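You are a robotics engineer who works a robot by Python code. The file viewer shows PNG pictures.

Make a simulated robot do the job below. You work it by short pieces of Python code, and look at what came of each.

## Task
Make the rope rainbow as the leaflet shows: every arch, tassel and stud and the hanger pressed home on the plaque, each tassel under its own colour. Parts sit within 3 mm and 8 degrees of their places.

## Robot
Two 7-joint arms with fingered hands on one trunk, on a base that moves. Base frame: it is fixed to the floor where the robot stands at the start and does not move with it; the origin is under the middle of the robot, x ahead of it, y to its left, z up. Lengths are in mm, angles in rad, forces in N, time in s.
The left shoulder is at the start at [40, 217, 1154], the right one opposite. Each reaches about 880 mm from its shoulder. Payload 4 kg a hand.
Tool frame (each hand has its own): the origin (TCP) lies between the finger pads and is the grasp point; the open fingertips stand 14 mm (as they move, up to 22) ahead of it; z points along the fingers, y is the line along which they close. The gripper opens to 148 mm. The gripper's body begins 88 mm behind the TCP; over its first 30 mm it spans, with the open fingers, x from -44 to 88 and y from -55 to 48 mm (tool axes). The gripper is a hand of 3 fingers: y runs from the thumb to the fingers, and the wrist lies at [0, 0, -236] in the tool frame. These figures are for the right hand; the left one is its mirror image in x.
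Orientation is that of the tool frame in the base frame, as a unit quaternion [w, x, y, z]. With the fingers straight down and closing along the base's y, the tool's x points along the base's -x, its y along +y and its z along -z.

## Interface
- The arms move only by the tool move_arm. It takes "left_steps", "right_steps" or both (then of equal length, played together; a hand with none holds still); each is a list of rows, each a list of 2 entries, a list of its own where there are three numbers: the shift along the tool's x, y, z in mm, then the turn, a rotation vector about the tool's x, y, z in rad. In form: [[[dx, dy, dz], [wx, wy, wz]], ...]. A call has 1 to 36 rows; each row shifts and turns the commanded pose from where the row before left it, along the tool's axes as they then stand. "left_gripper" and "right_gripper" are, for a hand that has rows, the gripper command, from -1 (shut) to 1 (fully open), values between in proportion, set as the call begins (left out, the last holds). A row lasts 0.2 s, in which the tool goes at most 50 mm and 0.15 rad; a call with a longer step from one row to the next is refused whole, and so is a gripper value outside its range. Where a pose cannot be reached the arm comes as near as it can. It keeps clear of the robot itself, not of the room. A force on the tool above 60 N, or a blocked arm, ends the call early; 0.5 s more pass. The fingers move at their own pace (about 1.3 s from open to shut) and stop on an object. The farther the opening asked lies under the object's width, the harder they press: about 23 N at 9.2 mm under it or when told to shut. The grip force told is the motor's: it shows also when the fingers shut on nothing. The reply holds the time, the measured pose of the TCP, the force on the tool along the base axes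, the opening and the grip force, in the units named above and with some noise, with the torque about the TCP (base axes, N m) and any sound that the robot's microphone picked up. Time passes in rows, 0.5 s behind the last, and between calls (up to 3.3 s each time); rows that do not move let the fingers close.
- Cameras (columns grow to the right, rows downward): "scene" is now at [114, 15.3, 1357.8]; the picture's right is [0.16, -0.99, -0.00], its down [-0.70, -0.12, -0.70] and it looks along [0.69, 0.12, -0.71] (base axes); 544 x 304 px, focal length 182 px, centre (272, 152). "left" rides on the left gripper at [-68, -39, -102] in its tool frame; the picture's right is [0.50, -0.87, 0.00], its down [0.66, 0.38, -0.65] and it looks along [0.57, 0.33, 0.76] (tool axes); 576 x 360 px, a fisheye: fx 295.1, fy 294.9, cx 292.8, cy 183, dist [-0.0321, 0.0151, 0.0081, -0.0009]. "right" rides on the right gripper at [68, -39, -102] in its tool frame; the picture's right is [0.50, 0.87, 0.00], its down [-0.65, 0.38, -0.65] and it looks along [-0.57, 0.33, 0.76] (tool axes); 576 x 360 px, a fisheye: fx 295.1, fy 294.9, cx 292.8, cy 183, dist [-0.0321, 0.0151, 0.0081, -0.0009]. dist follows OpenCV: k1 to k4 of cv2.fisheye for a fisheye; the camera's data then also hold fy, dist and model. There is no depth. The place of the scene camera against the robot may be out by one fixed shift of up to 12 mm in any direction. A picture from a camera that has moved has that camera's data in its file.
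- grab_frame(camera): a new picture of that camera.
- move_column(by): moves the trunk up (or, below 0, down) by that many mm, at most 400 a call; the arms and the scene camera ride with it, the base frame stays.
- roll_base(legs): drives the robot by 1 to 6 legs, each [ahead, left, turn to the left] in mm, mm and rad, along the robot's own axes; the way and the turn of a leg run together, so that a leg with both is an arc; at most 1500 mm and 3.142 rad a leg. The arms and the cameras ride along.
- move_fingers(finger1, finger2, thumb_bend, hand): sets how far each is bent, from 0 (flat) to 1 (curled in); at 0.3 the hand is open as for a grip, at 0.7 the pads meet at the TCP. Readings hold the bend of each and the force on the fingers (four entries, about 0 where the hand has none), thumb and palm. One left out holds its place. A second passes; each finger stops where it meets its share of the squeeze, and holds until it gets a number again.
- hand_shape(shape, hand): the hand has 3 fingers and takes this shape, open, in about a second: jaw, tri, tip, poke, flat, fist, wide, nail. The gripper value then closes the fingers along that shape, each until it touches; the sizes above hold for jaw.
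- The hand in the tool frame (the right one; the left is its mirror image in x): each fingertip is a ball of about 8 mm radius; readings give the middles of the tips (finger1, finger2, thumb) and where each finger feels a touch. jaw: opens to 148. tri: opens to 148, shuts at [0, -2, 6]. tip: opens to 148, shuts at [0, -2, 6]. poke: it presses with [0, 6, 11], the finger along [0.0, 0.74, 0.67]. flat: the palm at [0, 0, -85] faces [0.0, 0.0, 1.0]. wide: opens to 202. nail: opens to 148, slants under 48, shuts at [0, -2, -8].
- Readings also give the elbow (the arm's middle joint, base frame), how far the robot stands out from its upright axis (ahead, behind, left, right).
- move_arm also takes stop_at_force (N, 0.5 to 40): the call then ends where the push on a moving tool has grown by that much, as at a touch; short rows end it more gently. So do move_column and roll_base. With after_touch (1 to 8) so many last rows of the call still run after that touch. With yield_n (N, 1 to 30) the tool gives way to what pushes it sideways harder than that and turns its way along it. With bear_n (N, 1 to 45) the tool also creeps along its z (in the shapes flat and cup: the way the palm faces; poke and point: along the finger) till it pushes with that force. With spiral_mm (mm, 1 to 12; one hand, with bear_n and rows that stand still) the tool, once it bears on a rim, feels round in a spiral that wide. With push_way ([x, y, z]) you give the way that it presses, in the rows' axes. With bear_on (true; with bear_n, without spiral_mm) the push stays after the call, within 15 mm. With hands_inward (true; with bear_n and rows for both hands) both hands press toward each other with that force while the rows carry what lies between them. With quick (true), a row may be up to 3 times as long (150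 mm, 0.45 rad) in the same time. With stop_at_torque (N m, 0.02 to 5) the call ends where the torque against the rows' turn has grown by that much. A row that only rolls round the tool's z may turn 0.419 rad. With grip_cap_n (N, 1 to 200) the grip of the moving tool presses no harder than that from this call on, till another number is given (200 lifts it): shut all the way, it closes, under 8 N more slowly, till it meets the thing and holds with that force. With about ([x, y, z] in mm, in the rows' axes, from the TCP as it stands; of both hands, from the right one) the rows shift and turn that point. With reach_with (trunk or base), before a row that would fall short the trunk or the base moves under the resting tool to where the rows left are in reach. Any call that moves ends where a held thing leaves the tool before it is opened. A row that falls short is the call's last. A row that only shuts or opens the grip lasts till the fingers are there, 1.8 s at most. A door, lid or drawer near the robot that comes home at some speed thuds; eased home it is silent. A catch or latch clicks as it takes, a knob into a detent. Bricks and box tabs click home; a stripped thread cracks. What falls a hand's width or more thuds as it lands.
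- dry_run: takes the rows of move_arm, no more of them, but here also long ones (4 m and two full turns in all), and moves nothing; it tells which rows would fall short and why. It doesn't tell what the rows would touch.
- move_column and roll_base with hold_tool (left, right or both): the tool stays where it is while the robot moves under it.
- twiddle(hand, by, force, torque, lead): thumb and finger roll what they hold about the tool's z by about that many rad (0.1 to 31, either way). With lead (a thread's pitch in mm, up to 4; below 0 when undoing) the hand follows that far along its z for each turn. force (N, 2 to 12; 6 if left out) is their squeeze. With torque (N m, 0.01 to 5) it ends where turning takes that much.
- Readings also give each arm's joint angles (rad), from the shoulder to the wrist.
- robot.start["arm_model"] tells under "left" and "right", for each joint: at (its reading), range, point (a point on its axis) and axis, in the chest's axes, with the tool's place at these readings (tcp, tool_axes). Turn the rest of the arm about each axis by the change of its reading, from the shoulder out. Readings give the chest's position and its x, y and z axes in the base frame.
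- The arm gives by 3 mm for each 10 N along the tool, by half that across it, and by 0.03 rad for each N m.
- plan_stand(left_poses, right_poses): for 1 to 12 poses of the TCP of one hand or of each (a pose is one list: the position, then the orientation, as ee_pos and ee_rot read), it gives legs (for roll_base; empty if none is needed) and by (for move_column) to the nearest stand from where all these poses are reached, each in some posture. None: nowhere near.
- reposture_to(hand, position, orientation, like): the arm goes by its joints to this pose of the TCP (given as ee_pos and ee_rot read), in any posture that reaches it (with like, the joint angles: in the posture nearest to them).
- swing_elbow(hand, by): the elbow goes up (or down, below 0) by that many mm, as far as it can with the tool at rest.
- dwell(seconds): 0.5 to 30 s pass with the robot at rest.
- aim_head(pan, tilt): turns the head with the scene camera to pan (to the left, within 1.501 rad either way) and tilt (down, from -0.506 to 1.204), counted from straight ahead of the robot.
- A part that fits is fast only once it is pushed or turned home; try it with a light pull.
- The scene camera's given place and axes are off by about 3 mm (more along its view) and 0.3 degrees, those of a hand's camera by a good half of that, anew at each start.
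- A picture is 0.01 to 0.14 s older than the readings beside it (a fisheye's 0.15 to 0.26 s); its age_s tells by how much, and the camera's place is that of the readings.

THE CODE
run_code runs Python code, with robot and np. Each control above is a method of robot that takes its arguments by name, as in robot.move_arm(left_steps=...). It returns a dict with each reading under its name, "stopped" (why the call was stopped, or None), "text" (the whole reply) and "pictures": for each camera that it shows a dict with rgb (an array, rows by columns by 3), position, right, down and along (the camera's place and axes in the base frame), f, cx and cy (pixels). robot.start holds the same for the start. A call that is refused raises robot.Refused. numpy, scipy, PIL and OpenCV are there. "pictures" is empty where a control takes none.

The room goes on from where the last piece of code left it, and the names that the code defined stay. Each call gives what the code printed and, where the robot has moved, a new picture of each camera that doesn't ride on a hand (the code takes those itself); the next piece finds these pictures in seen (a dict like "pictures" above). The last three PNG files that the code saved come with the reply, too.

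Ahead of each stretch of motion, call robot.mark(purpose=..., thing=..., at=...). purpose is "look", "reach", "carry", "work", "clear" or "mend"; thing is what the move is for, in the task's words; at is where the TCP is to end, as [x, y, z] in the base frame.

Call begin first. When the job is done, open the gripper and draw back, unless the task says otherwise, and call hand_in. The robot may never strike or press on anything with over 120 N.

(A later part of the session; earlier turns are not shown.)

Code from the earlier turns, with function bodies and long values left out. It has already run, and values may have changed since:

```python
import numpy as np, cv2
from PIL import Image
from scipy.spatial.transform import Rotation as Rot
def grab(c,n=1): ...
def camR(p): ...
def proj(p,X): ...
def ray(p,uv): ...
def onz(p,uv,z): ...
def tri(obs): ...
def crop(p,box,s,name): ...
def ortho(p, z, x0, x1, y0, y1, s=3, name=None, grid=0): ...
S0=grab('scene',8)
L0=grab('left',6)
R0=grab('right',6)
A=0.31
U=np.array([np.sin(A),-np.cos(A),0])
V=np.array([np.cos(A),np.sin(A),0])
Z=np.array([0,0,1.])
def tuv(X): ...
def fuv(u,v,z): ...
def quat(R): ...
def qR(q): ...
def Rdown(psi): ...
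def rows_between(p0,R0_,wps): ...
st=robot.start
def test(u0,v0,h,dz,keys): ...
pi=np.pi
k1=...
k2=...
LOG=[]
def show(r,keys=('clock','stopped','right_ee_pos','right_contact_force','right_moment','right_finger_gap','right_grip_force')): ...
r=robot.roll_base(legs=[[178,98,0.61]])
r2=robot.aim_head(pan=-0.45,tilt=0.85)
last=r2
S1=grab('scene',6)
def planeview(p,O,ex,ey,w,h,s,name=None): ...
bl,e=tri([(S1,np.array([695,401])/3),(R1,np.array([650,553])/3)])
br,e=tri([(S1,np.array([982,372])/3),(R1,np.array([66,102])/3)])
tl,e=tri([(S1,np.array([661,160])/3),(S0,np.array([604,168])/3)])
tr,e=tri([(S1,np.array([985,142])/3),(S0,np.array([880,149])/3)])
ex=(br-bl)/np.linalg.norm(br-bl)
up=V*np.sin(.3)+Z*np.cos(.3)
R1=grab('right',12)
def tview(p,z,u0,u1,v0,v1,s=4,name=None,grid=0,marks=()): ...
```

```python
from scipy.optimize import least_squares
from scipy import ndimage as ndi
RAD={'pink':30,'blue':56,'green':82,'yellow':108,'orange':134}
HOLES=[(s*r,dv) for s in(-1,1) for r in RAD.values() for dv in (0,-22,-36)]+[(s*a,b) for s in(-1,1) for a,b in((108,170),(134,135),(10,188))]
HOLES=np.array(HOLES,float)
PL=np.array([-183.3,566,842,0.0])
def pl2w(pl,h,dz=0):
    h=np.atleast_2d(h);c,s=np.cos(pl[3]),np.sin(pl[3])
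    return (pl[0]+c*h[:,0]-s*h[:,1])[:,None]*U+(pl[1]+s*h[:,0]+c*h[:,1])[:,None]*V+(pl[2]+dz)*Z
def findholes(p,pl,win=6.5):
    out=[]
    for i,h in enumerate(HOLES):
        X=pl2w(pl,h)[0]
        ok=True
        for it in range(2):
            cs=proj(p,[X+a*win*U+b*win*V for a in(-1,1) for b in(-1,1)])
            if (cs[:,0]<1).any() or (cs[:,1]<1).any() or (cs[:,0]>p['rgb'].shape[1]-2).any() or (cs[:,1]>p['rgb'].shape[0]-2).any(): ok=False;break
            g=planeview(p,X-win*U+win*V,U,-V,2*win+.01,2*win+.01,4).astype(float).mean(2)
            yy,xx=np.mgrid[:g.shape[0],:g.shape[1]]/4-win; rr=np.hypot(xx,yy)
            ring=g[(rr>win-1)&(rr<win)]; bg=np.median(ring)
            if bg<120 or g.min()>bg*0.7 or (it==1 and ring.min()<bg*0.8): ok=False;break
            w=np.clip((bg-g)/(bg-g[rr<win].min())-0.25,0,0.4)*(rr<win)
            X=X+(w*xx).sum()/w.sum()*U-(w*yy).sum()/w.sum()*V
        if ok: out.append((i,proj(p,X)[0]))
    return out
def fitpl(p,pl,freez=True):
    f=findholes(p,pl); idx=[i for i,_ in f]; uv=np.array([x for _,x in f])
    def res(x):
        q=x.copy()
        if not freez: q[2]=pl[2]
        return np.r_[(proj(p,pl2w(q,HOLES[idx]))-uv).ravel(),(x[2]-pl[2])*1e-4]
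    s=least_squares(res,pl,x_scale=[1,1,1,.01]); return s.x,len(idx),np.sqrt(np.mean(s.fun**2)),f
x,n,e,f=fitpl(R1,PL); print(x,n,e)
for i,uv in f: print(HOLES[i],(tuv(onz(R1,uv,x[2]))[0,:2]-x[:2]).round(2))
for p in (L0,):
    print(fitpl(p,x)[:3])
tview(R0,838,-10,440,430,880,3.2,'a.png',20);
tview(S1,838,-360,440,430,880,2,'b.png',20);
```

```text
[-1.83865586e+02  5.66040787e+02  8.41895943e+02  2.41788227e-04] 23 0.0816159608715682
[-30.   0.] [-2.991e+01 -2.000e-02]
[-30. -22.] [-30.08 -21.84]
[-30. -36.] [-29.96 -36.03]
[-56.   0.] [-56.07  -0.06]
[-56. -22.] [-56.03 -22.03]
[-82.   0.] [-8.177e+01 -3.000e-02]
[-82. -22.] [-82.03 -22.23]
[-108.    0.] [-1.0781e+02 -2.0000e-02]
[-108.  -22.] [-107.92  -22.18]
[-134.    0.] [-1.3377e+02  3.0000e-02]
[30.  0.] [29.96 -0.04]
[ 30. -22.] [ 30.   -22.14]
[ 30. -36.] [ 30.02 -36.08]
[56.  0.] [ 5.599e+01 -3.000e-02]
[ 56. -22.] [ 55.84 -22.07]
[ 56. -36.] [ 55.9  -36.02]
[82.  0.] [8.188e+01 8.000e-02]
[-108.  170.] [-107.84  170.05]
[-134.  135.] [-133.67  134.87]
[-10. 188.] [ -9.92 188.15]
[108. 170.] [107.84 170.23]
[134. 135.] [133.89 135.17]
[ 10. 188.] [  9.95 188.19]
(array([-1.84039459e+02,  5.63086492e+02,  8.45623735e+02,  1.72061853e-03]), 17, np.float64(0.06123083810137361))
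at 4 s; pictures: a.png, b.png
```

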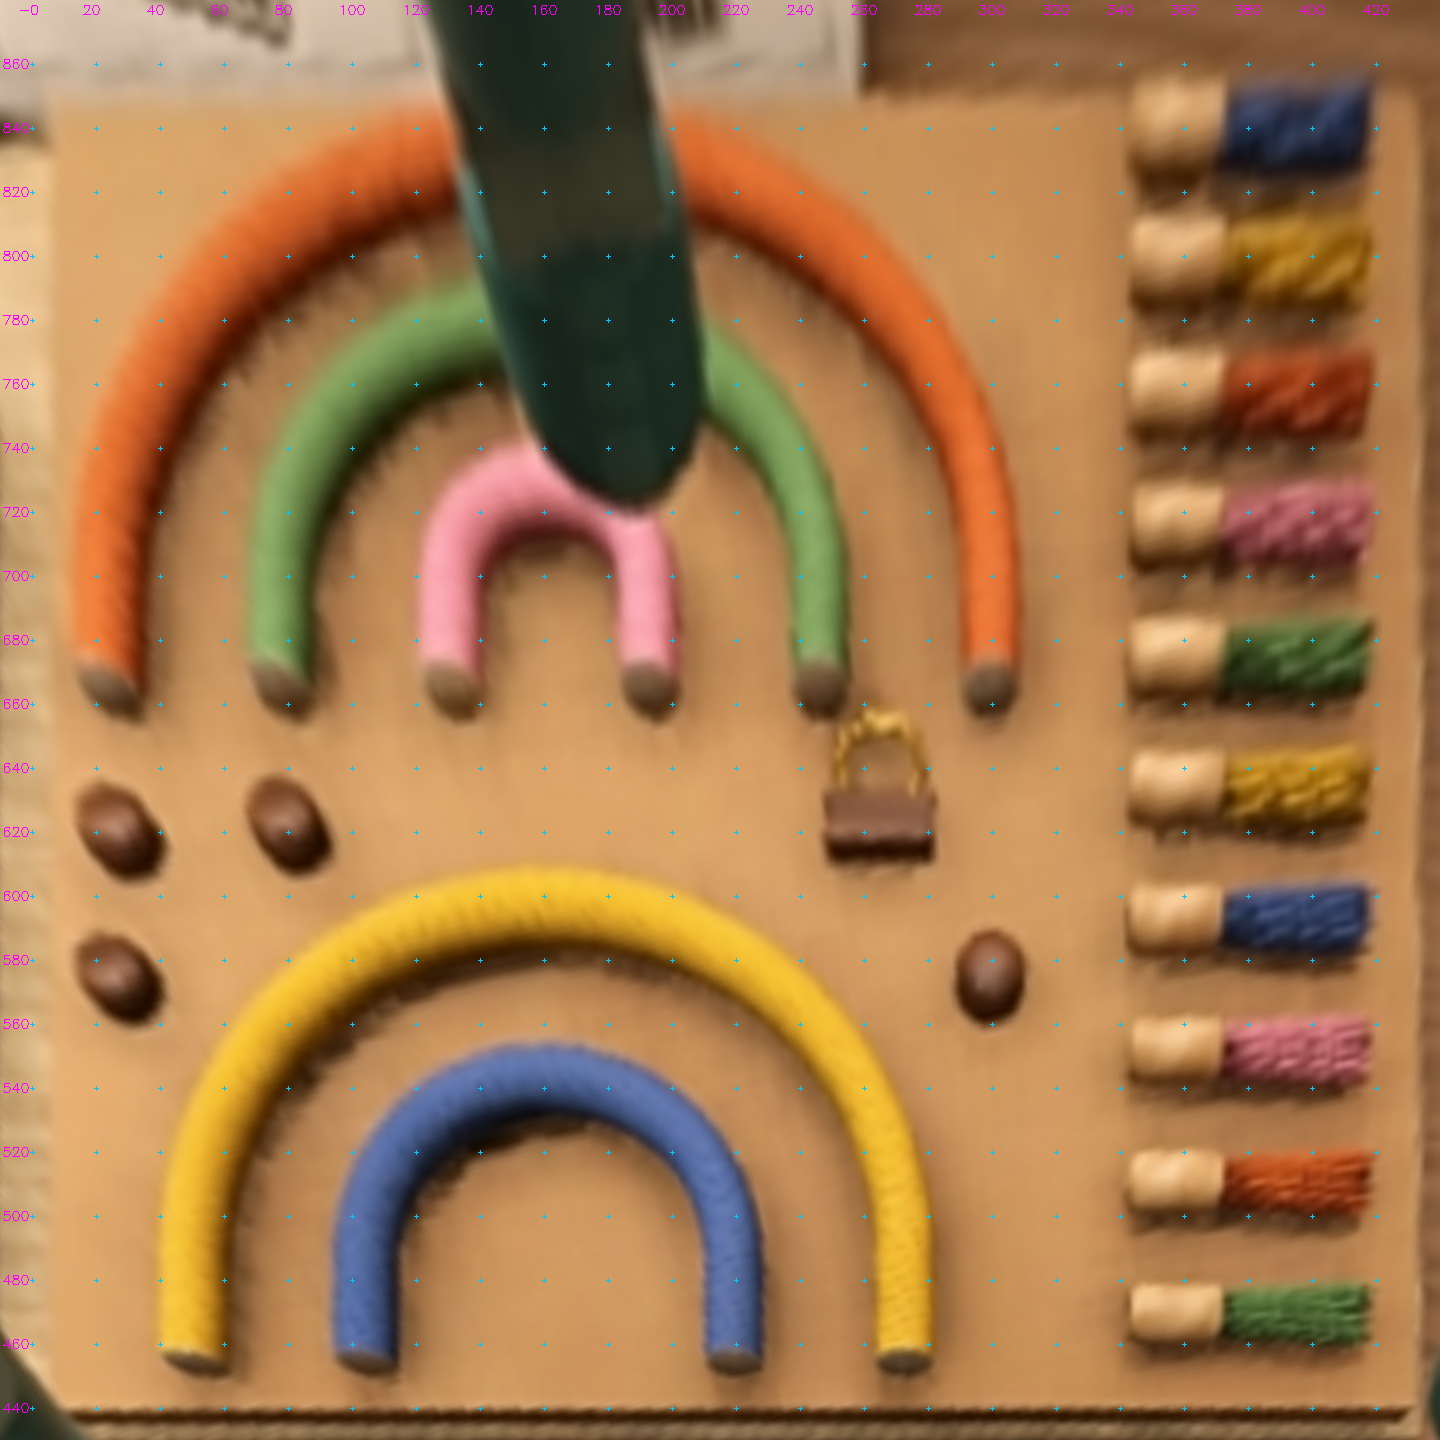

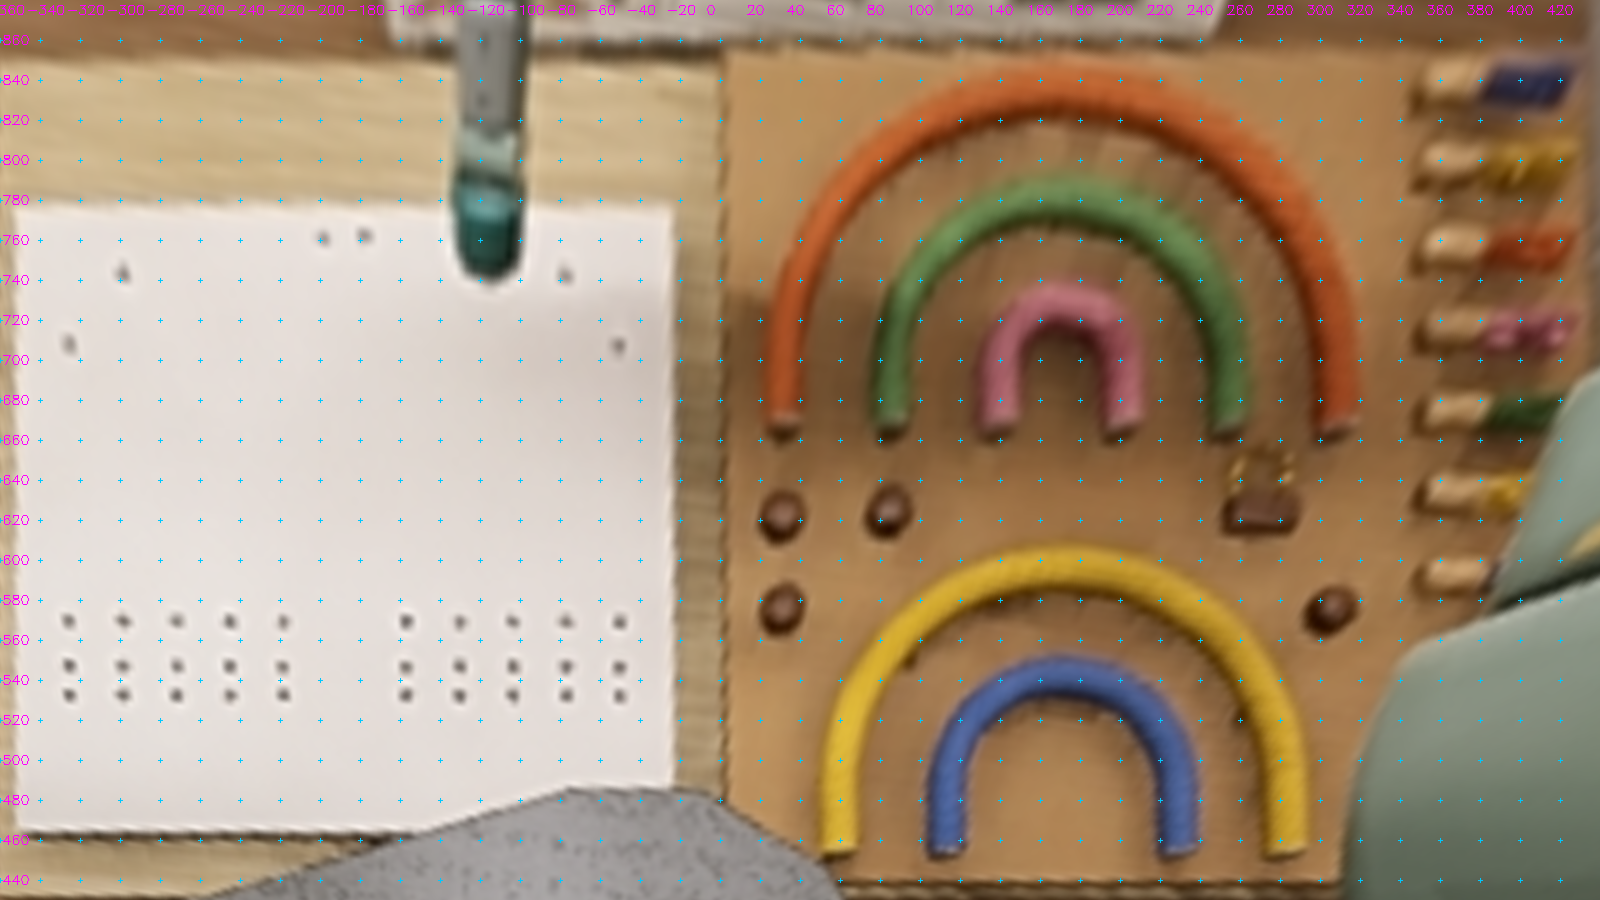

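```python
print([robot.grab_frame(camera='right')['pictures']['right']['position'] for _ in range(4)])
print(last['right_ee_pos'],last['right_ee_rot'], R1['position'],R1['right'],R1['along'])
def Tmat(x):
    # part pose: u,v,z,yaw,(pitch about u),(roll about v)  -> R (base<-part), origin
    B=np.c_[U,V,Z]; x=list(x)+[0]*(6-len(x))
    return B@Rot.from_euler('ZXY',[x[3],x[4],x[5]]).as_matrix(), fuv(x[0],x[1],x[2])
def archline(Rr,leg=26,step=3):
    # origin at arc centre, rope axis level
    n=int(np.pi*Rr/step); a=np.linspace(0,np.pi,n)
    P=np.c_[Rr*np.cos(a),Rr*np.sin(a),0*a]; T=np.c_[-np.sin(a),np.cos(a),0*a]
    l=np.arange(step,leg,step)
    P=np.r_[np.c_[0*l+Rr,-l[::-1],0*l],P,np.c_[0*l-Rr,-l,0*l]]
    T=np.r_[np.tile([0,1,0],(len(l),1)),T,np.tile([0,-1,0],(len(l),1))]
    return P,T
def sil(p,P,T,R,o,rr):
    W=P@R.T+o; Tw=T@R.T; d=W-p['position']; n=np.cross(Tw,d); L=np.linalg.norm(n,axis=1); n/=L[:,None]
    dist=np.linalg.norm(d,axis=1); good=L/dist>0.45
    s=rr/L; dp=d-Tw*(d*Tw).sum(1)[:,None]; dp/=np.linalg.norm(dp,axis=1)[:,None]
    c=np.sqrt(1-s**2)[:,None]
    return [proj(p,W+rr*(sg*n*c-dp*s[:,None])) for sg in(1,-1)],proj(p,W),good
def samp(img,uv):
    sh=uv.shape[:-1]; uv=uv.reshape(-1,2)
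    return np.stack([ndi.map_coordinates(img[...,k],[uv[:,1],uv[:,0]],order=1,mode='nearest') for k in range(img.shape[2])],-1).reshape(*sh,-1)
def chroma(p):
    f=p['rgb'].astype(float)+6; return f/f.sum(2,keepdims=True)
def hue_ok(c,col):
    h=cv2.cvtColor(np.uint8(c.reshape(-1,1,3)),cv2.COLOR_RGB2HSV).reshape(-1,3).astype(float); H=h[:,0]*2;S=h[:,1]/255;Vv=h[:,2]
    if col=='pink': return ((H>315)|(H<8))&(S>0.15)&(Vv>90)
    if col=='blue': return (H>195)&(H<260)&(S>0.2)
    if col=='green': return (H>65)&(H<135)&(S>0.2)&(Vv>55)
    if col=='yellow': return (H>37)&(H<60)&(S>0.6)
    if col=='orange': return (H>5)&(H<28)&(S>0.68)
def isfinger(c):
    c=np.array(c,float); return (c[...,1]>c[...,0]*0.97)&(c[...,2]>c[...,1]*0.66)&(c[...,2]<c[...,1]*1.12)
def edges(p,col,P,T,R,o,rr,search=2.5):
    (s1,s2),c,good=sil(p,P,T,R,o,rr); img=p['rgb'].astype(float); H,W=img.shape[:2]; out=[]
    ts=np.arange(-search-2,search+2.01,.25)
    for si,s in enumerate((s1,s2)):
        tg=np.gradient(s,axis=0); nn=np.c_[tg[:,1],-tg[:,0]]; nn/=np.linalg.norm(nn,axis=1)[:,None]+1e-9
        nn*=np.sign(((s-c)*nn).sum(1))[:,None]
        for i in range(len(s)):
            if not good[i] or not(6<s[i,0]<W-6 and 6<s[i,1]<H-6): continue
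            pr=samp(img,s[i]+ts[:,None]*nn[i])
            cin=pr[:3].mean(0); cout=pr[-3:].mean(0)
            if not hue_ok(cin,col)[0] or hue_ok(cout,col)[0] or isfinger(cout): continue
            if cout.sum()<0.62*cin.sum() or cout.sum()<200: continue
            g=np.linalg.norm(np.gradient(ndi.gaussian_filter1d(pr,2,axis=0),axis=0),axis=1)
            k=np.argmax(g[6:-6])+6
            if k in(6,len(ts)-7) or g[k]<2.5: continue
            w=np.clip(g[max(k-5,0):k+6]-g[k]*.6,0,None); t=(w*ts[max(k-5,0):k+6]).sum()/w.sum()
            out.append((si,i,s[i]+t*nn[i],nn[i]))
    return out
def fitarch(ps,col,x0,free=(0,1,2,3),rr=8.0,fitr=False,its=(6,3,2.5),name=None,verbose=True):
    P,T=archline(RAD[col]); x=np.r_[list(x0)+[0]*(6-len(x0)),rr].astype(float); fr=list(free)+([6] if fitr else [])
    for srch in its:
        R,o=Tmat(x[:6]); E=[edges(p,col,P,T,R,o,x[6],srch) for p in ps]
        def res(y):
            xx=x.copy(); xx[fr]=y; R,o=Tmat(xx[:6]); out=[]
            for p,e in zip(ps,E):
                if not e: continue
                S=np.array(sil(p,P,T,R,o,xx[6])[0]); si,ii,uv,nn=map(np.array,zip(*e))
                out.append(((S[si,ii]-uv)*nn).sum(1))
            return np.concatenate(out)
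        s=least_squares(res,x[fr],loss='soft_l1',f_scale=.3,x_scale=np.array([1,1,1,.01,.01,.01,1])[fr]); x[fr]=s.x
    if verbose: print(col,x.round(4).tolist(),'n',[len(e) for e in E],'med',np.median(abs(s.fun)).round(2))
    if name:
        p=ps[-1]; R,o=Tmat(x[:6]); k=3; im=cv2.resize(p['rgb'],None,fx=k,fy=k,interpolation=cv2.INTER_CUBIC)
        for S in sil(p,P,T,R,o,x[6])[0]:
            for q in S: cv2.circle(im,(int((q[0]+.5)*k),int((q[1]+.5)*k)),1,(0,255,255),-1)
        for e in E[-1]: cv2.circle(im,(int((e[2][0]+.5)*k),int((e[2][1]+.5)*k)),1,(255,0,0),-1)
        Image.fromarray(im).save(name)
    return x
np.set_printoptions(suppress=True,linewidth=160)
TR={}
for col,v0 in [('pink',690),('green',690),('orange',690),('blue',485),('yellow',485)]:
    TR[col]=fitarch([R0],col,[166,v0,846,0],fitr=True,name='a.png' if col=='green' else None)
```

```text
[array([ 542.3,  202.1, 1171.2]), array([ 542.3,  202.1, 1171.2]), array([ 542.3,  202.1, 1171.2]), array([ 542.3,  202.1, 1171.2])]
[573.9, 273.1, 1068.6] [0.0, -0.297, 0.955, 0.0] [ 542.3  202.1 1171.2] [-9.027e-01  4.303e-01  3.000e-04] [ 0.2807  0.5893 -0.7577]
pink [164.251, 684.2498, 849.622, -0.0166, 0.0, 0.0, 6.4799] n [30] med 0.04
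green [165.3472, 684.8341, 846.0098, -0.0433, 0.0, 0.0, 9.2655] n [123] med 0.15
orange [167.5372, 694.8251, 835.9771, -0.0568, 0.0, 0.0, 4.0851] n [203] med 0.64
blue [164.9732, 480.1365, 845.9975, -0.0114, 0.0, 0.0, 9.075] n [134] med 0.09
yellow [164.6259, 480.7526, 848.3665, -0.014, 0.0, 0.0, 7.2472] n [179] med 0.1
at 4 s; pictures: a.png
```

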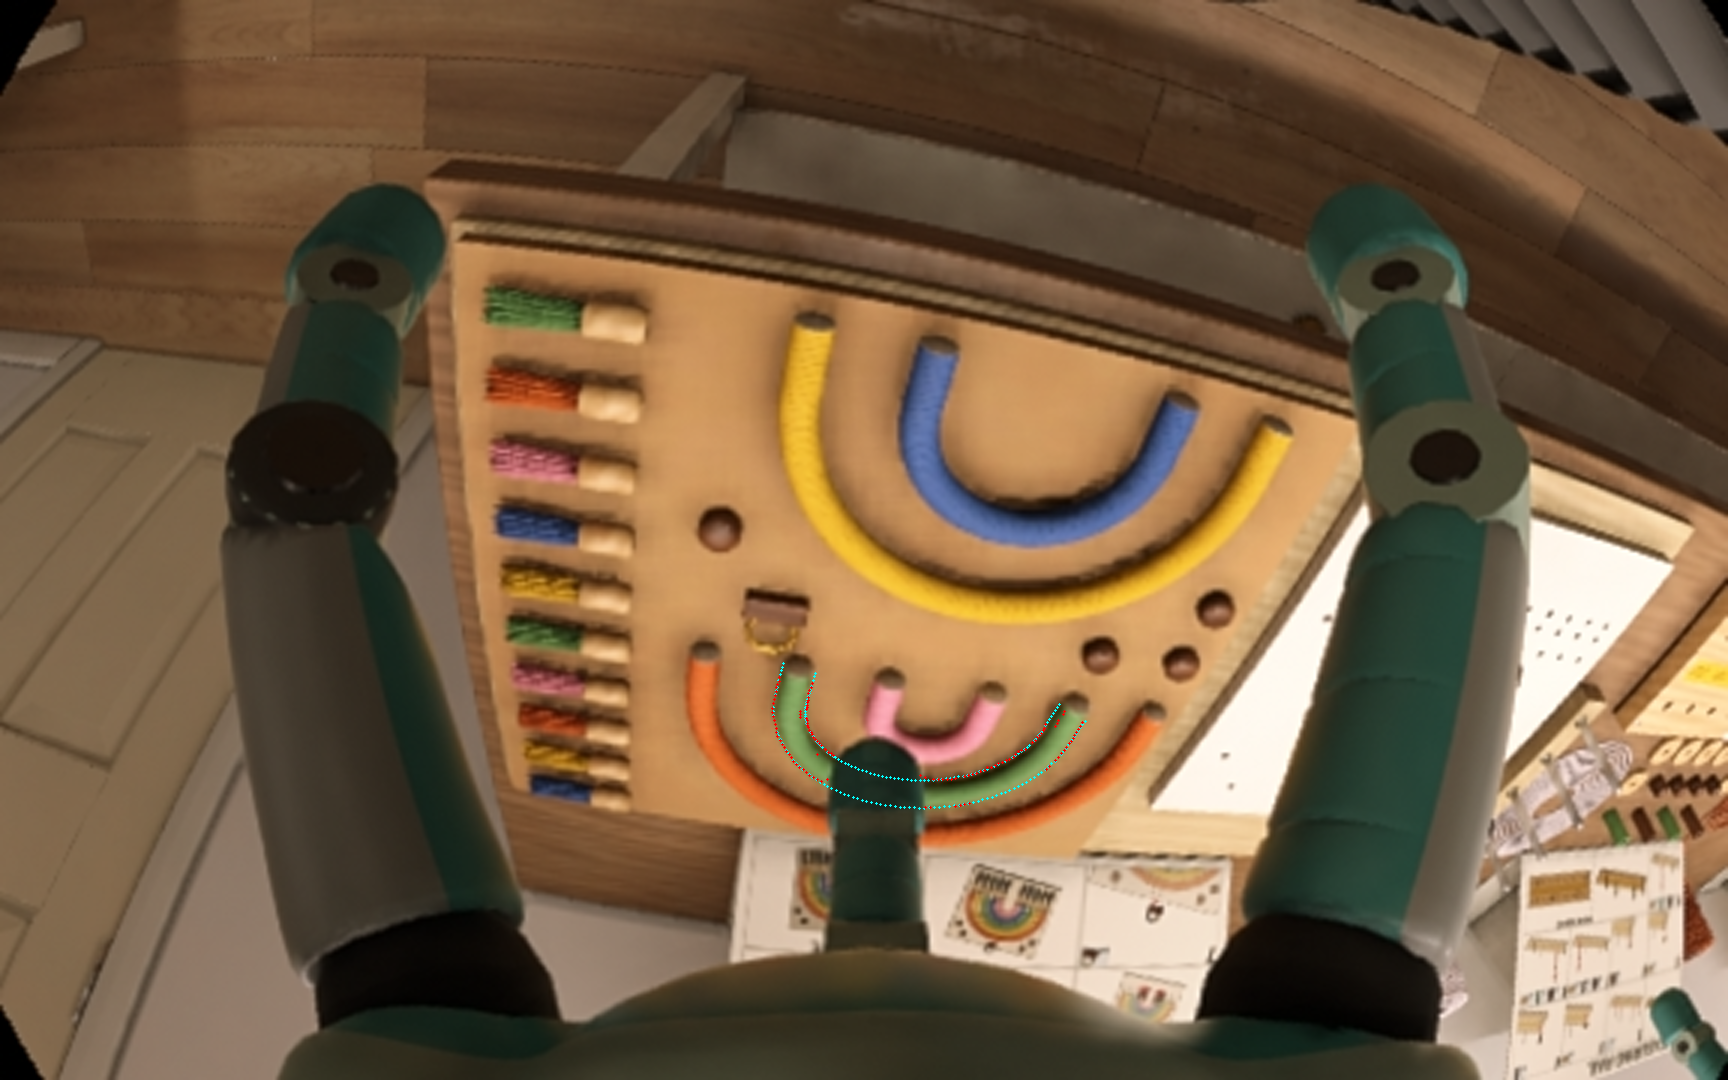

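```python
from scipy.spatial.transform import Slerp
from scipy.interpolate import splprep, splev
CMD={h:[np.array(last[h+'_ee_pos']),qR(last[h+'_ee_rot'])] for h in('left','right')}
CMD['right']=[np.array([573.9,273.4,1068.1]),Rdown(0.599+np.pi/2-A)]
def meas(r=None,h='right'):
    r=r or last; return np.array(r[h+'_ee_pos']),qR(r[h+'_ee_rot'])
def psi_of(R): y=R[:,1]; return np.arctan2(-y@U,y@V)%(2*np.pi)
def path(p0,R0_,wps,step=40,rstep=0.13,rnd=25,ease=True,nmin=1):
    # wps: list of (pos,R); corners rounded, speed eased at both ends
    ps=[np.array(p0,float)]+[np.array(w[0],float) for w in wps]; Rs=Rot.from_matrix([R0_]+[w[1] for w in wps])
    c=[max(np.linalg.norm(ps[i+1]-ps[i])/step,(Rs[i].inv()*Rs[i+1]).magnitude()/rstep,1e-4) for i in range(len(wps))]
    T=np.r_[0,np.cumsum(c)]; tt=np.linspace(0,T[-1],600)
    Pp=np.stack([np.interp(tt,T,np.array(ps)[:,k]) for k in range(3)],1)
    Q=Slerp(T,Rs)(tt).as_quat()
    for i in range(1,len(Q)):
        if Q[i]@Q[i-1]<0: Q[i]*=-1
    if len(wps)>1 and rnd:
        sg=min(rnd/step/2/T[-1]*600,100)
        def sm(X):
            Y=np.r_[2*X[0]-X[:0:-1],X,2*X[-1]-X[-2::-1]]; return ndi.gaussian_filter1d(Y,sg,axis=0)[599:1199]
        Pp=sm(Pp);Q=sm(Q)
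    n=max(int(np.ceil(T[-1]))+(1 if ease and T[-1]>1 else 0),nmin)
    w=np.ones(n)
    if ease and n>2: w[0]=.5;w[-1]=.5
    f=np.cumsum(w)/w.sum()*599
    out=[(np.array([np.interp(x,np.arange(600),Pp[:,k]) for k in range(3)]),Rot.from_quat([np.interp(x,np.arange(600),Q[:,k]) for k in range(4)]).as_matrix()) for x in f]
    out[-1]=(ps[-1],wps[-1][1]); return out
def go(wps,g=None,h='right',step=40,rstep=0.13,rnd=25,still=0,pre=0,nmin=1,dry=False,quiet=False,**kw):
    global last
    p0,R0_=CMD[h]; pts=[(p0,R0_)]*pre+path(p0,R0_,wps,step,rstep,rnd,nmin=nmin); pts+= [pts[-1]]*still
    rows=rows_between(p0,R0_,pts)
    if dry: print(len(rows),robot.dry_run(**{h+'_steps':rows})['text']); return
    if g is not None: kw[h+'_gripper']=float(g)
    r=robot.move_arm(**{h+'_steps':rows},**kw); last=r; LOG.append(r)
    if r['stopped'] or 'bear_n' in kw: CMD[h]=list(meas(r,h))
    else: CMD[h]=[pts[-1][0].copy(),pts[-1][1].copy()]
    if not quiet: rep(r,h)
    return r
def rep(r,h='right'):
    p,R=meas(r,h)
    extra=[l for l in r['text'].split('\n') if not l.startswith(('clock','left_','right_','trunk','robot x','stands','chest','head'))]
    print(f"t={r['clock']} stop={r['stopped']} uvz={tuv(p).round(1)} cmd={tuv(CMD[h][0]).round(1)} psi={np.degrees(psi_of(R)):.2f} zax={tuv(R[:,2]).round(3)} F={tuv(r[h+'_contact_force']).round(1)} M={tuv(r[h+'_moment']).round(2)} gap={r[h+'_finger_gap']} grip={r[h+'_grip_force']} ff={r[h+'_finger forces']} tips={r[h+'_fingertips']}",extra)
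def gcmd(gap): return gap/148*2-1
d=np.radians
tgt=(fuv(165,717.5,925),Rdown(d(120)))
go([(fuv(80,700,1000),Rdown(d(116))),tgt],dry=True)
robot.mark(purpose='reach',thing='pink arch',at=list(fuv(165,717.5,859)))
r=go([(fuv(80,700,1000),Rdown(d(116))),tgt],g=gcmd(40),still=1)
print(r['right_joint angles'])
R2=grab('right',6); crop(R2,(0,0,576,360),3,'a.png'); print(R2['position'],meas()[0]+meas()[1]@[68,-39,-102])
```

```text
9 every row is in reach
right fingertips at the last pose, as now bent (base frame): [[656.0, 35.0, 920.0], [751.0, 141.0, 920.0], [794.0, 6.0, 920.0]]
t=7.1 stop=None uvz=[166.2 716.6 924.6] cmd=[165.  717.5 925. ] psi=120.14 zax=[ 0.001 -0.006 -1.   ] F=[-0.3 -0.1  0.6] M=[ 0.01 -0.03 -0.01] gap=40.5 grip=0.1 ff=[0.0, 0.1, 0.1, 0.0, 0.1, 0.0] tips=[[23.8, 13.8, 5.8], [-24.2, 14.3, 6.1], [-0.2, -28.0, 6.5]] ["right joints allow a turn about the tool's z of: [1.745, -4.363]"]
[1.59, 1.206, -1.566, 1.852, -2.189, 1.941, 1.349]
[ 719.3  -17.2 1028.4] [ 717.01032961  -16.05274199 1026.87600548]
at 7 s; pictures: scene, a.png
```

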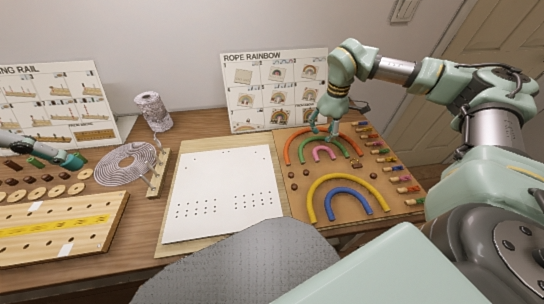

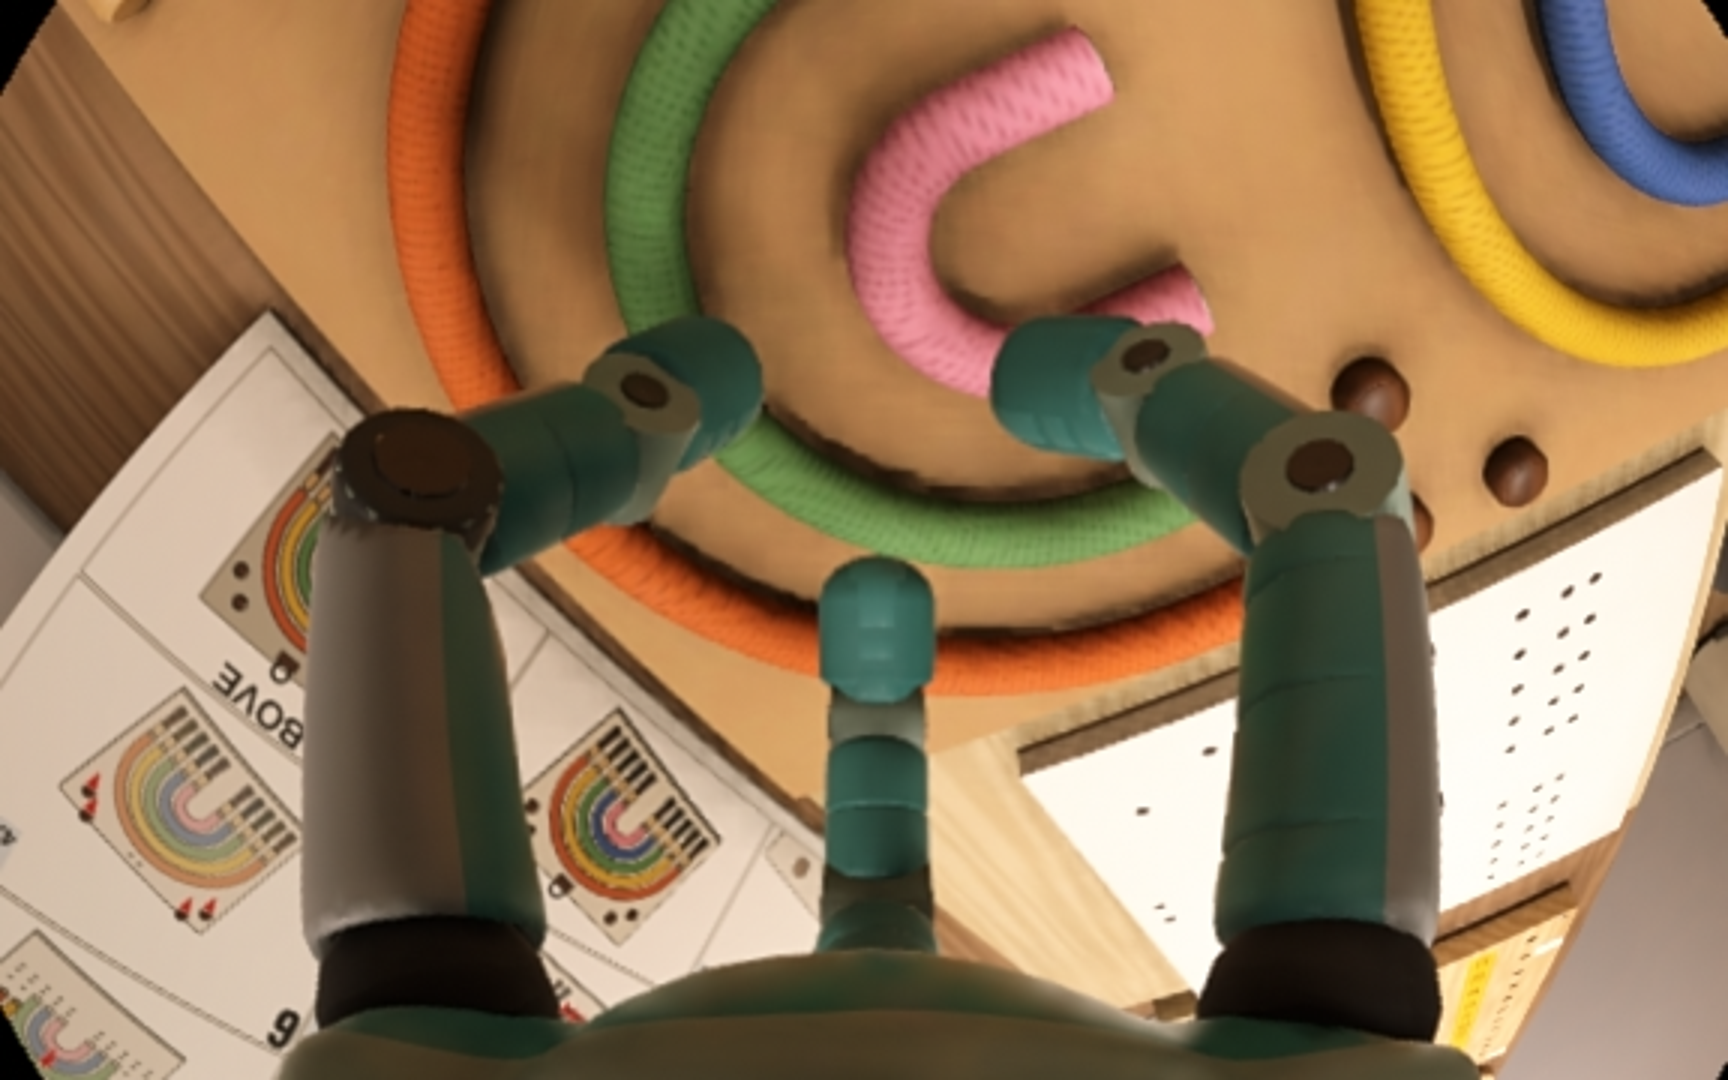

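```python
for p,r in [(R0,robot.start),(R1,r2),(R2,last)]:
    pp,Rr=meas(r); print((Rr.T@(p['position']-pp)).round(2), (Rr.T@camR(p)).T.round(4).tolist())
print(fitpl(R2,x)[:3] if False else '')
PL=np.array([-183.87,566.04,841.9,0.0])
for col in('pink','green','orange'):
    fitarch([R2],col,[165,684.5,847,0],fitr=True,name='a.png' if col=='pink' else None)
    fitarch([R0,R2],col,[165,684.5,847,0],fitr=True)
tview(R2,847,100,230,640,780,8,'b.png',10);
tview(R2,841.9,-360,0,440,800,3,'c.png',0,marks=HOLES+PL[:2]);
```

```text
[  66.9  -38.7 -101.2] [[0.5003, 0.8658, -0.0003], [-0.6561, 0.3789, -0.6527], [-0.565, 0.3267, 0.7576]]
[  66.29  -40.56 -102.6 ] [[0.4994, 0.8664, -0.0003], [-0.6565, 0.3782, -0.6527], [-0.5654, 0.3262, 0.7576]]
[  67.32  -41.46 -103.53] [[0.5011, 0.8654, -0.0005], [-0.6558, 0.3793, -0.6528], [-0.5647, 0.3274, 0.7575]]

pink [161.1789, 684.8, 850.4789, 0.0083, 0.0, 0.0, 7.5357] n [26] med 0.2
pink [162.1055, 684.025, 852.3801, -0.0006, 0.0, 0.0, 7.7032] n [25, 26] med 0.45
green [183.8986, 682.0685, 914.9742, -0.0111, 0.0, 0.0, -19.9751] n [60] med 0.19
green [164.2594, 683.2335, 849.1688, -0.1242, 0.0, 0.0, 10.2878] n [119, 53] med 0.72
Traceback (most recent call last):
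  File "code12", line 7, in <module>
    fitarch([R2],col,[165,684.5,847,0],fitr=True,name='a.png' if col=='pink' else None)
    ~~~~~~~^^^^^^^^^^^^^^^^^^^^^^^^^^^^^^^^^^^^^^^^^^^^^^^^^^^^^^^^^^^^^^^^^^^^^^^^^^^^
  File "code10", line 65, in fitarch
    s=least_squares(res,x[fr],loss='soft_l1',f_scale=.3,x_scale=np.array([1,1,1,.01,.01,.01,1])[fr]); x[fr]=s.x
  File "code10", line 64, in res
    return np.concatenate(out)
           ~~~~~~~~~~~~~~^^^^^
ValueError: need at least one array to concatenate
at 7 s; pictures: a.png
```

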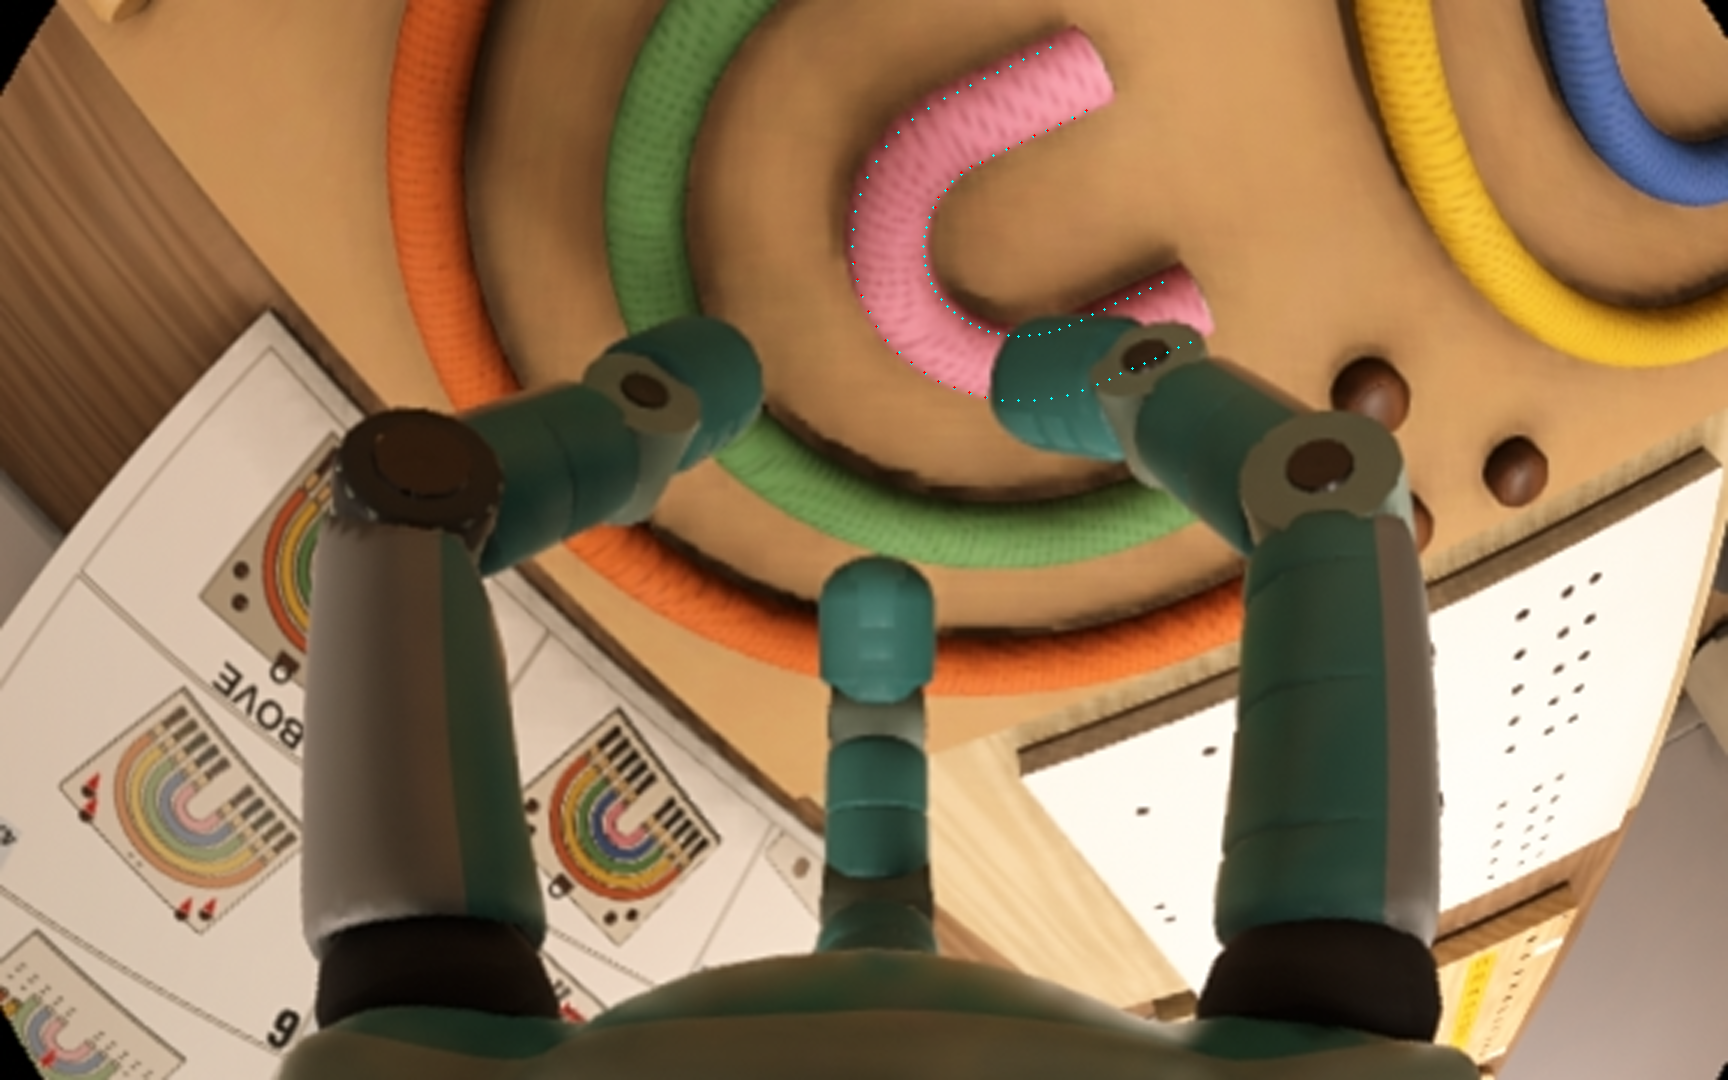

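```python
def cls(c,col):
    c=np.array(c,float)+2; R_,G,B=c[...,0],c[...,1],c[...,2]
    if col=='pink': return (B>0.9*G)&(R_>1.2*G)&(R_>70)
    if col=='blue': return (B>1.12*G)&(B>1.2*R_)
    if col=='green': return (G>1.02*R_)&(B<0.78*G)&(G>35)
    if col=='yellow': return (B<0.42*G)&(G>0.66*R_)&(G<R_)&(R_>70)
    if col=='orange': return (G<0.585*R_)&(B<0.62*G)&(R_>70)
def isfinger(c):
    c=np.array(c,float); return (c[...,1]>c[...,0]*1.02)&(c[...,2]>c[...,1]*0.72)&(c[...,2]<c[...,1]*1.12)
def archmodel(p,col,x):
    # x: u v z yaw pitch roll rr leg ; returns image points, outward normals, validity
    R,o=Tmat(x[:6]); rr,leg=x[6],x[7]; Rr=RAD[col]
    P,T=archline(Rr,leg=26,step=2)
    (s1,s2),c,good=sil(p,P,T,R,o,rr); S=[];N=[];G=[]
    for s in(s1,s2):
        tg=np.gradient(s,axis=0); nn=np.c_[tg[:,1],-tg[:,0]]; nn/=np.linalg.norm(nn,axis=1)[:,None]+1e-9
        nn*=np.sign(((s-c)*nn).sum(1))[:,None]; S.append(s);N.append(nn);G.append(good)
    a=np.linspace(0,2*np.pi,36,endpoint=False); n3=np.c_[np.cos(a),0*a,np.sin(a)]
    for sg in(1,-1):
        W=(np.array([sg*Rr,-leg,0])+rr*n3)@R.T+o; s=proj(p,W); s_in=proj(p,W+R[:,1]*2)
        vw=p['position']-W; vw/=np.linalg.norm(vw,axis=1)[:,None]
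        tg=np.roll(s,-1,0)-np.roll(s,1,0); nn=np.c_[tg[:,1],-tg[:,0]]; nn/=np.linalg.norm(nn,axis=1)[:,None]+1e-9
        nn*=np.sign(((s-s_in)*nn).sum(1))[:,None]; S.append(s);N.append(nn);G.append(((n3@R.T)*vw).sum(1)>0.55)
    return np.concatenate(S),np.concatenate(N),np.concatenate(G)
def findedges(p,S,N,G,incl,search,excl=None):
    img=p['rgb'].astype(float); H,W=img.shape[:2]
    ts=np.arange(-search-3,search+3.01,.25); out=[]
    ok=G&(S[:,0]>4)&(S[:,0]<W-5)&(S[:,1]>4)&(S[:,1]<H-5); idx=np.nonzero(ok)[0]
    if not len(idx): return np.array([],int),np.zeros((0,2)),np.zeros((0,2))
    PR=samp(img,S[idx,None]+ts[None,:,None]*N[idx,None]); M=incl(PR)
    for j,i in enumerate(idx):
        m=M[j]; ks=[k for k in np.nonzero(m[:-1]&~m[1:])[0] if 11<=k<len(ts)-12 and m[k-8:k].all() and not m[k+1:k+9].any()]
        if not ks: continue
        k=min(ks,key=lambda k:abs(ts[k])); pr=PR[j]; t=None
        for it in range(2):
            lo,hi=max(k-7,0),min(k+8,len(ts)-1); cin,cout=pr[lo],pr[hi]; dv=cin-cout
            if np.linalg.norm(dv)<18: t=None;break
            al=np.clip((pr[lo:hi+1]-cout)@dv/(dv@dv),0,1); t=ts[lo]+(al.sum()-.5)*.25; k=int(round((t-ts[0])*4))
        if t is None or isfinger(cout) or isfinger(pr[min(k+12,len(ts)-1)]): continue
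        q=S[i]+t*N[i]
        if excl is not None and excl[int(np.clip(q[1],0,H-1)),int(np.clip(q[0],0,W-1))]: continue
        out.append((i,q,N[i]))
    if not out: return np.array([],int),np.zeros((0,2)),np.zeros((0,2))
    return tuple(map(np.array,zip(*out)))
def fitgen(ps,model,incl,x0,fr,scale,its=(12,6,3,2),name=None,verbose=True,prior=None,label='',excl=None):
    x=np.array(x0,float); fr=list(fr); scale=np.array(scale,float); x00=x.copy()
    for srch in its:
        E=[findedges(p,*model(p,x),incl,srch,excl) for p in ps]
        def res(y):
            xx=x.copy(); xx[fr]=y
            out=[((model(p,xx)[0][e[0]]-e[1])*e[2]).sum(1) for p,e in zip(ps,E)]
            out.append((y-x00[fr])/scale[fr]*(0.02 if prior is None else np.array(prior)[fr]))
            return np.concatenate(out)
        s=least_squares(res,x[fr],loss='cauchy',f_scale=max(srch/5,.4),x_scale=scale[fr]); x[fr]=s.x
    try: sd=np.sqrt(np.diag(np.linalg.inv(s.jac.T@s.jac)))*.5
    except Exception: sd=0*s.x
    if verbose: print(label,x.round(4).tolist(),'n',[len(e[0]) for e in E],'med',np.median(abs(s.fun)).round(2),'sd',sd.round(3).tolist())
    if name:
        p=ps[-1]; k=3; im=cv2.resize(p['rgb'],None,fx=k,fy=k,interpolation=cv2.INTER_CUBIC); S,N,G=model(p,x)
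        for q in S[G]:
            if np.isfinite(q).all(): cv2.circle(im,(int((q[0]+.5)*k),int((q[1]+.5)*k)),1,(0,255,255),-1)
        for q in E[-1][1]: cv2.circle(im,(int((q[0]+.5)*k),int((q[1]+.5)*k)),1,(255,0,0),-1)
        Image.fromarray(im).save(name)
    return x
ASC=[1,1,1,.01,.01,.01,1,1]
def fitarch(ps,col,x0,fr=(0,1,2,3),**kw):
    x0=list(x0); x0=x0+[0,0,0,0,0,0,RR,LEG][len(x0):]
    return fitgen(ps,lambda p,x:archmodel(p,col,x),lambda c:cls(c,col),x0,fr,ASC,label=col,**kw)
RR,LEG=8,30
for col in('pink','green','orange'):
    fitarch([R2],col,[163,684.5,848,0],fr=(0,1,2,3,6,7),name='a.png' if col=='pink' else None)
    fitarch([R0],col,[164,684.5,848,0],fr=(0,1,2,3,6,7),its=(4,3,2))
for col in('blue','yellow'): fitarch([R0],col,[164,480.5,848,0],fr=(0,1,2,3,6,7),its=(4,3,2),name='b.png')
tview(R2,841.9,-360,0,440,800,3,'c.png',0,marks=HOLES+PL[:2]);
```

```text
pink [162.3014, 684.044, 851.8466, -0.0007, 0.0, 0.0, 8.0817, 29.4264] n [126] med 0.19 sd [0.22, 0.151, 0.654, 0.003, 0.05, 0.26]
pink [163.0252, 689.1942, 846.2416, 0.0113, 0.0, 0.0, 6.8883, 33.279] n [143] med 0.18 sd [0.654, 2.401, 1.754, 0.011, 0.118, 0.746]
green [161.4018, 685.4179, 849.4809, -0.01, 0.0, 0.0, 8.1151, 24.2773] n [195] med 0.34 sd [0.176, 0.206, 0.344, 0.041, 0.053, 3.475]
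green [163.102, 689.4363, 846.9425, -0.0038, 0.0, 0.0, 6.4719, 34.4955] n [256] med 0.31 sd [0.355, 1.222, 0.72, 0.006, 0.112, 0.715]
orange [162.5437, 685.0343, 850.6187, 0.1053, 0.0, 0.0, 7.9567, 30.0] n [226] med 0.16 sd [0.492, 0.271, 0.98, 0.374, 0.082, 25.0]
orange [165.534, 684.964, 845.4531, 0.0026, 0.0, 0.0, 9.5766, 31.6715] n [401] med 0.2 sd [0.162, 0.694, 0.35, 0.004, 0.078, 0.648]
blue [164.6193, 481.0791, 845.6884, 0.004, 0.0, 0.0, 8.6268, 31.4147] n [239] med 0.17 sd [0.235, 0.584, 0.696, 0.004, 0.074, 0.343]
yellow [163.9658, 481.2076, 848.1725, 0.0017, 0.0, 0.0, 7.0697, 31.6336] n [388] med 0.24 sd [0.184, 0.364, 0.346, 0.002, 0.067, 0.295]
at 7 s; pictures: a.png, b.png, c.png
```

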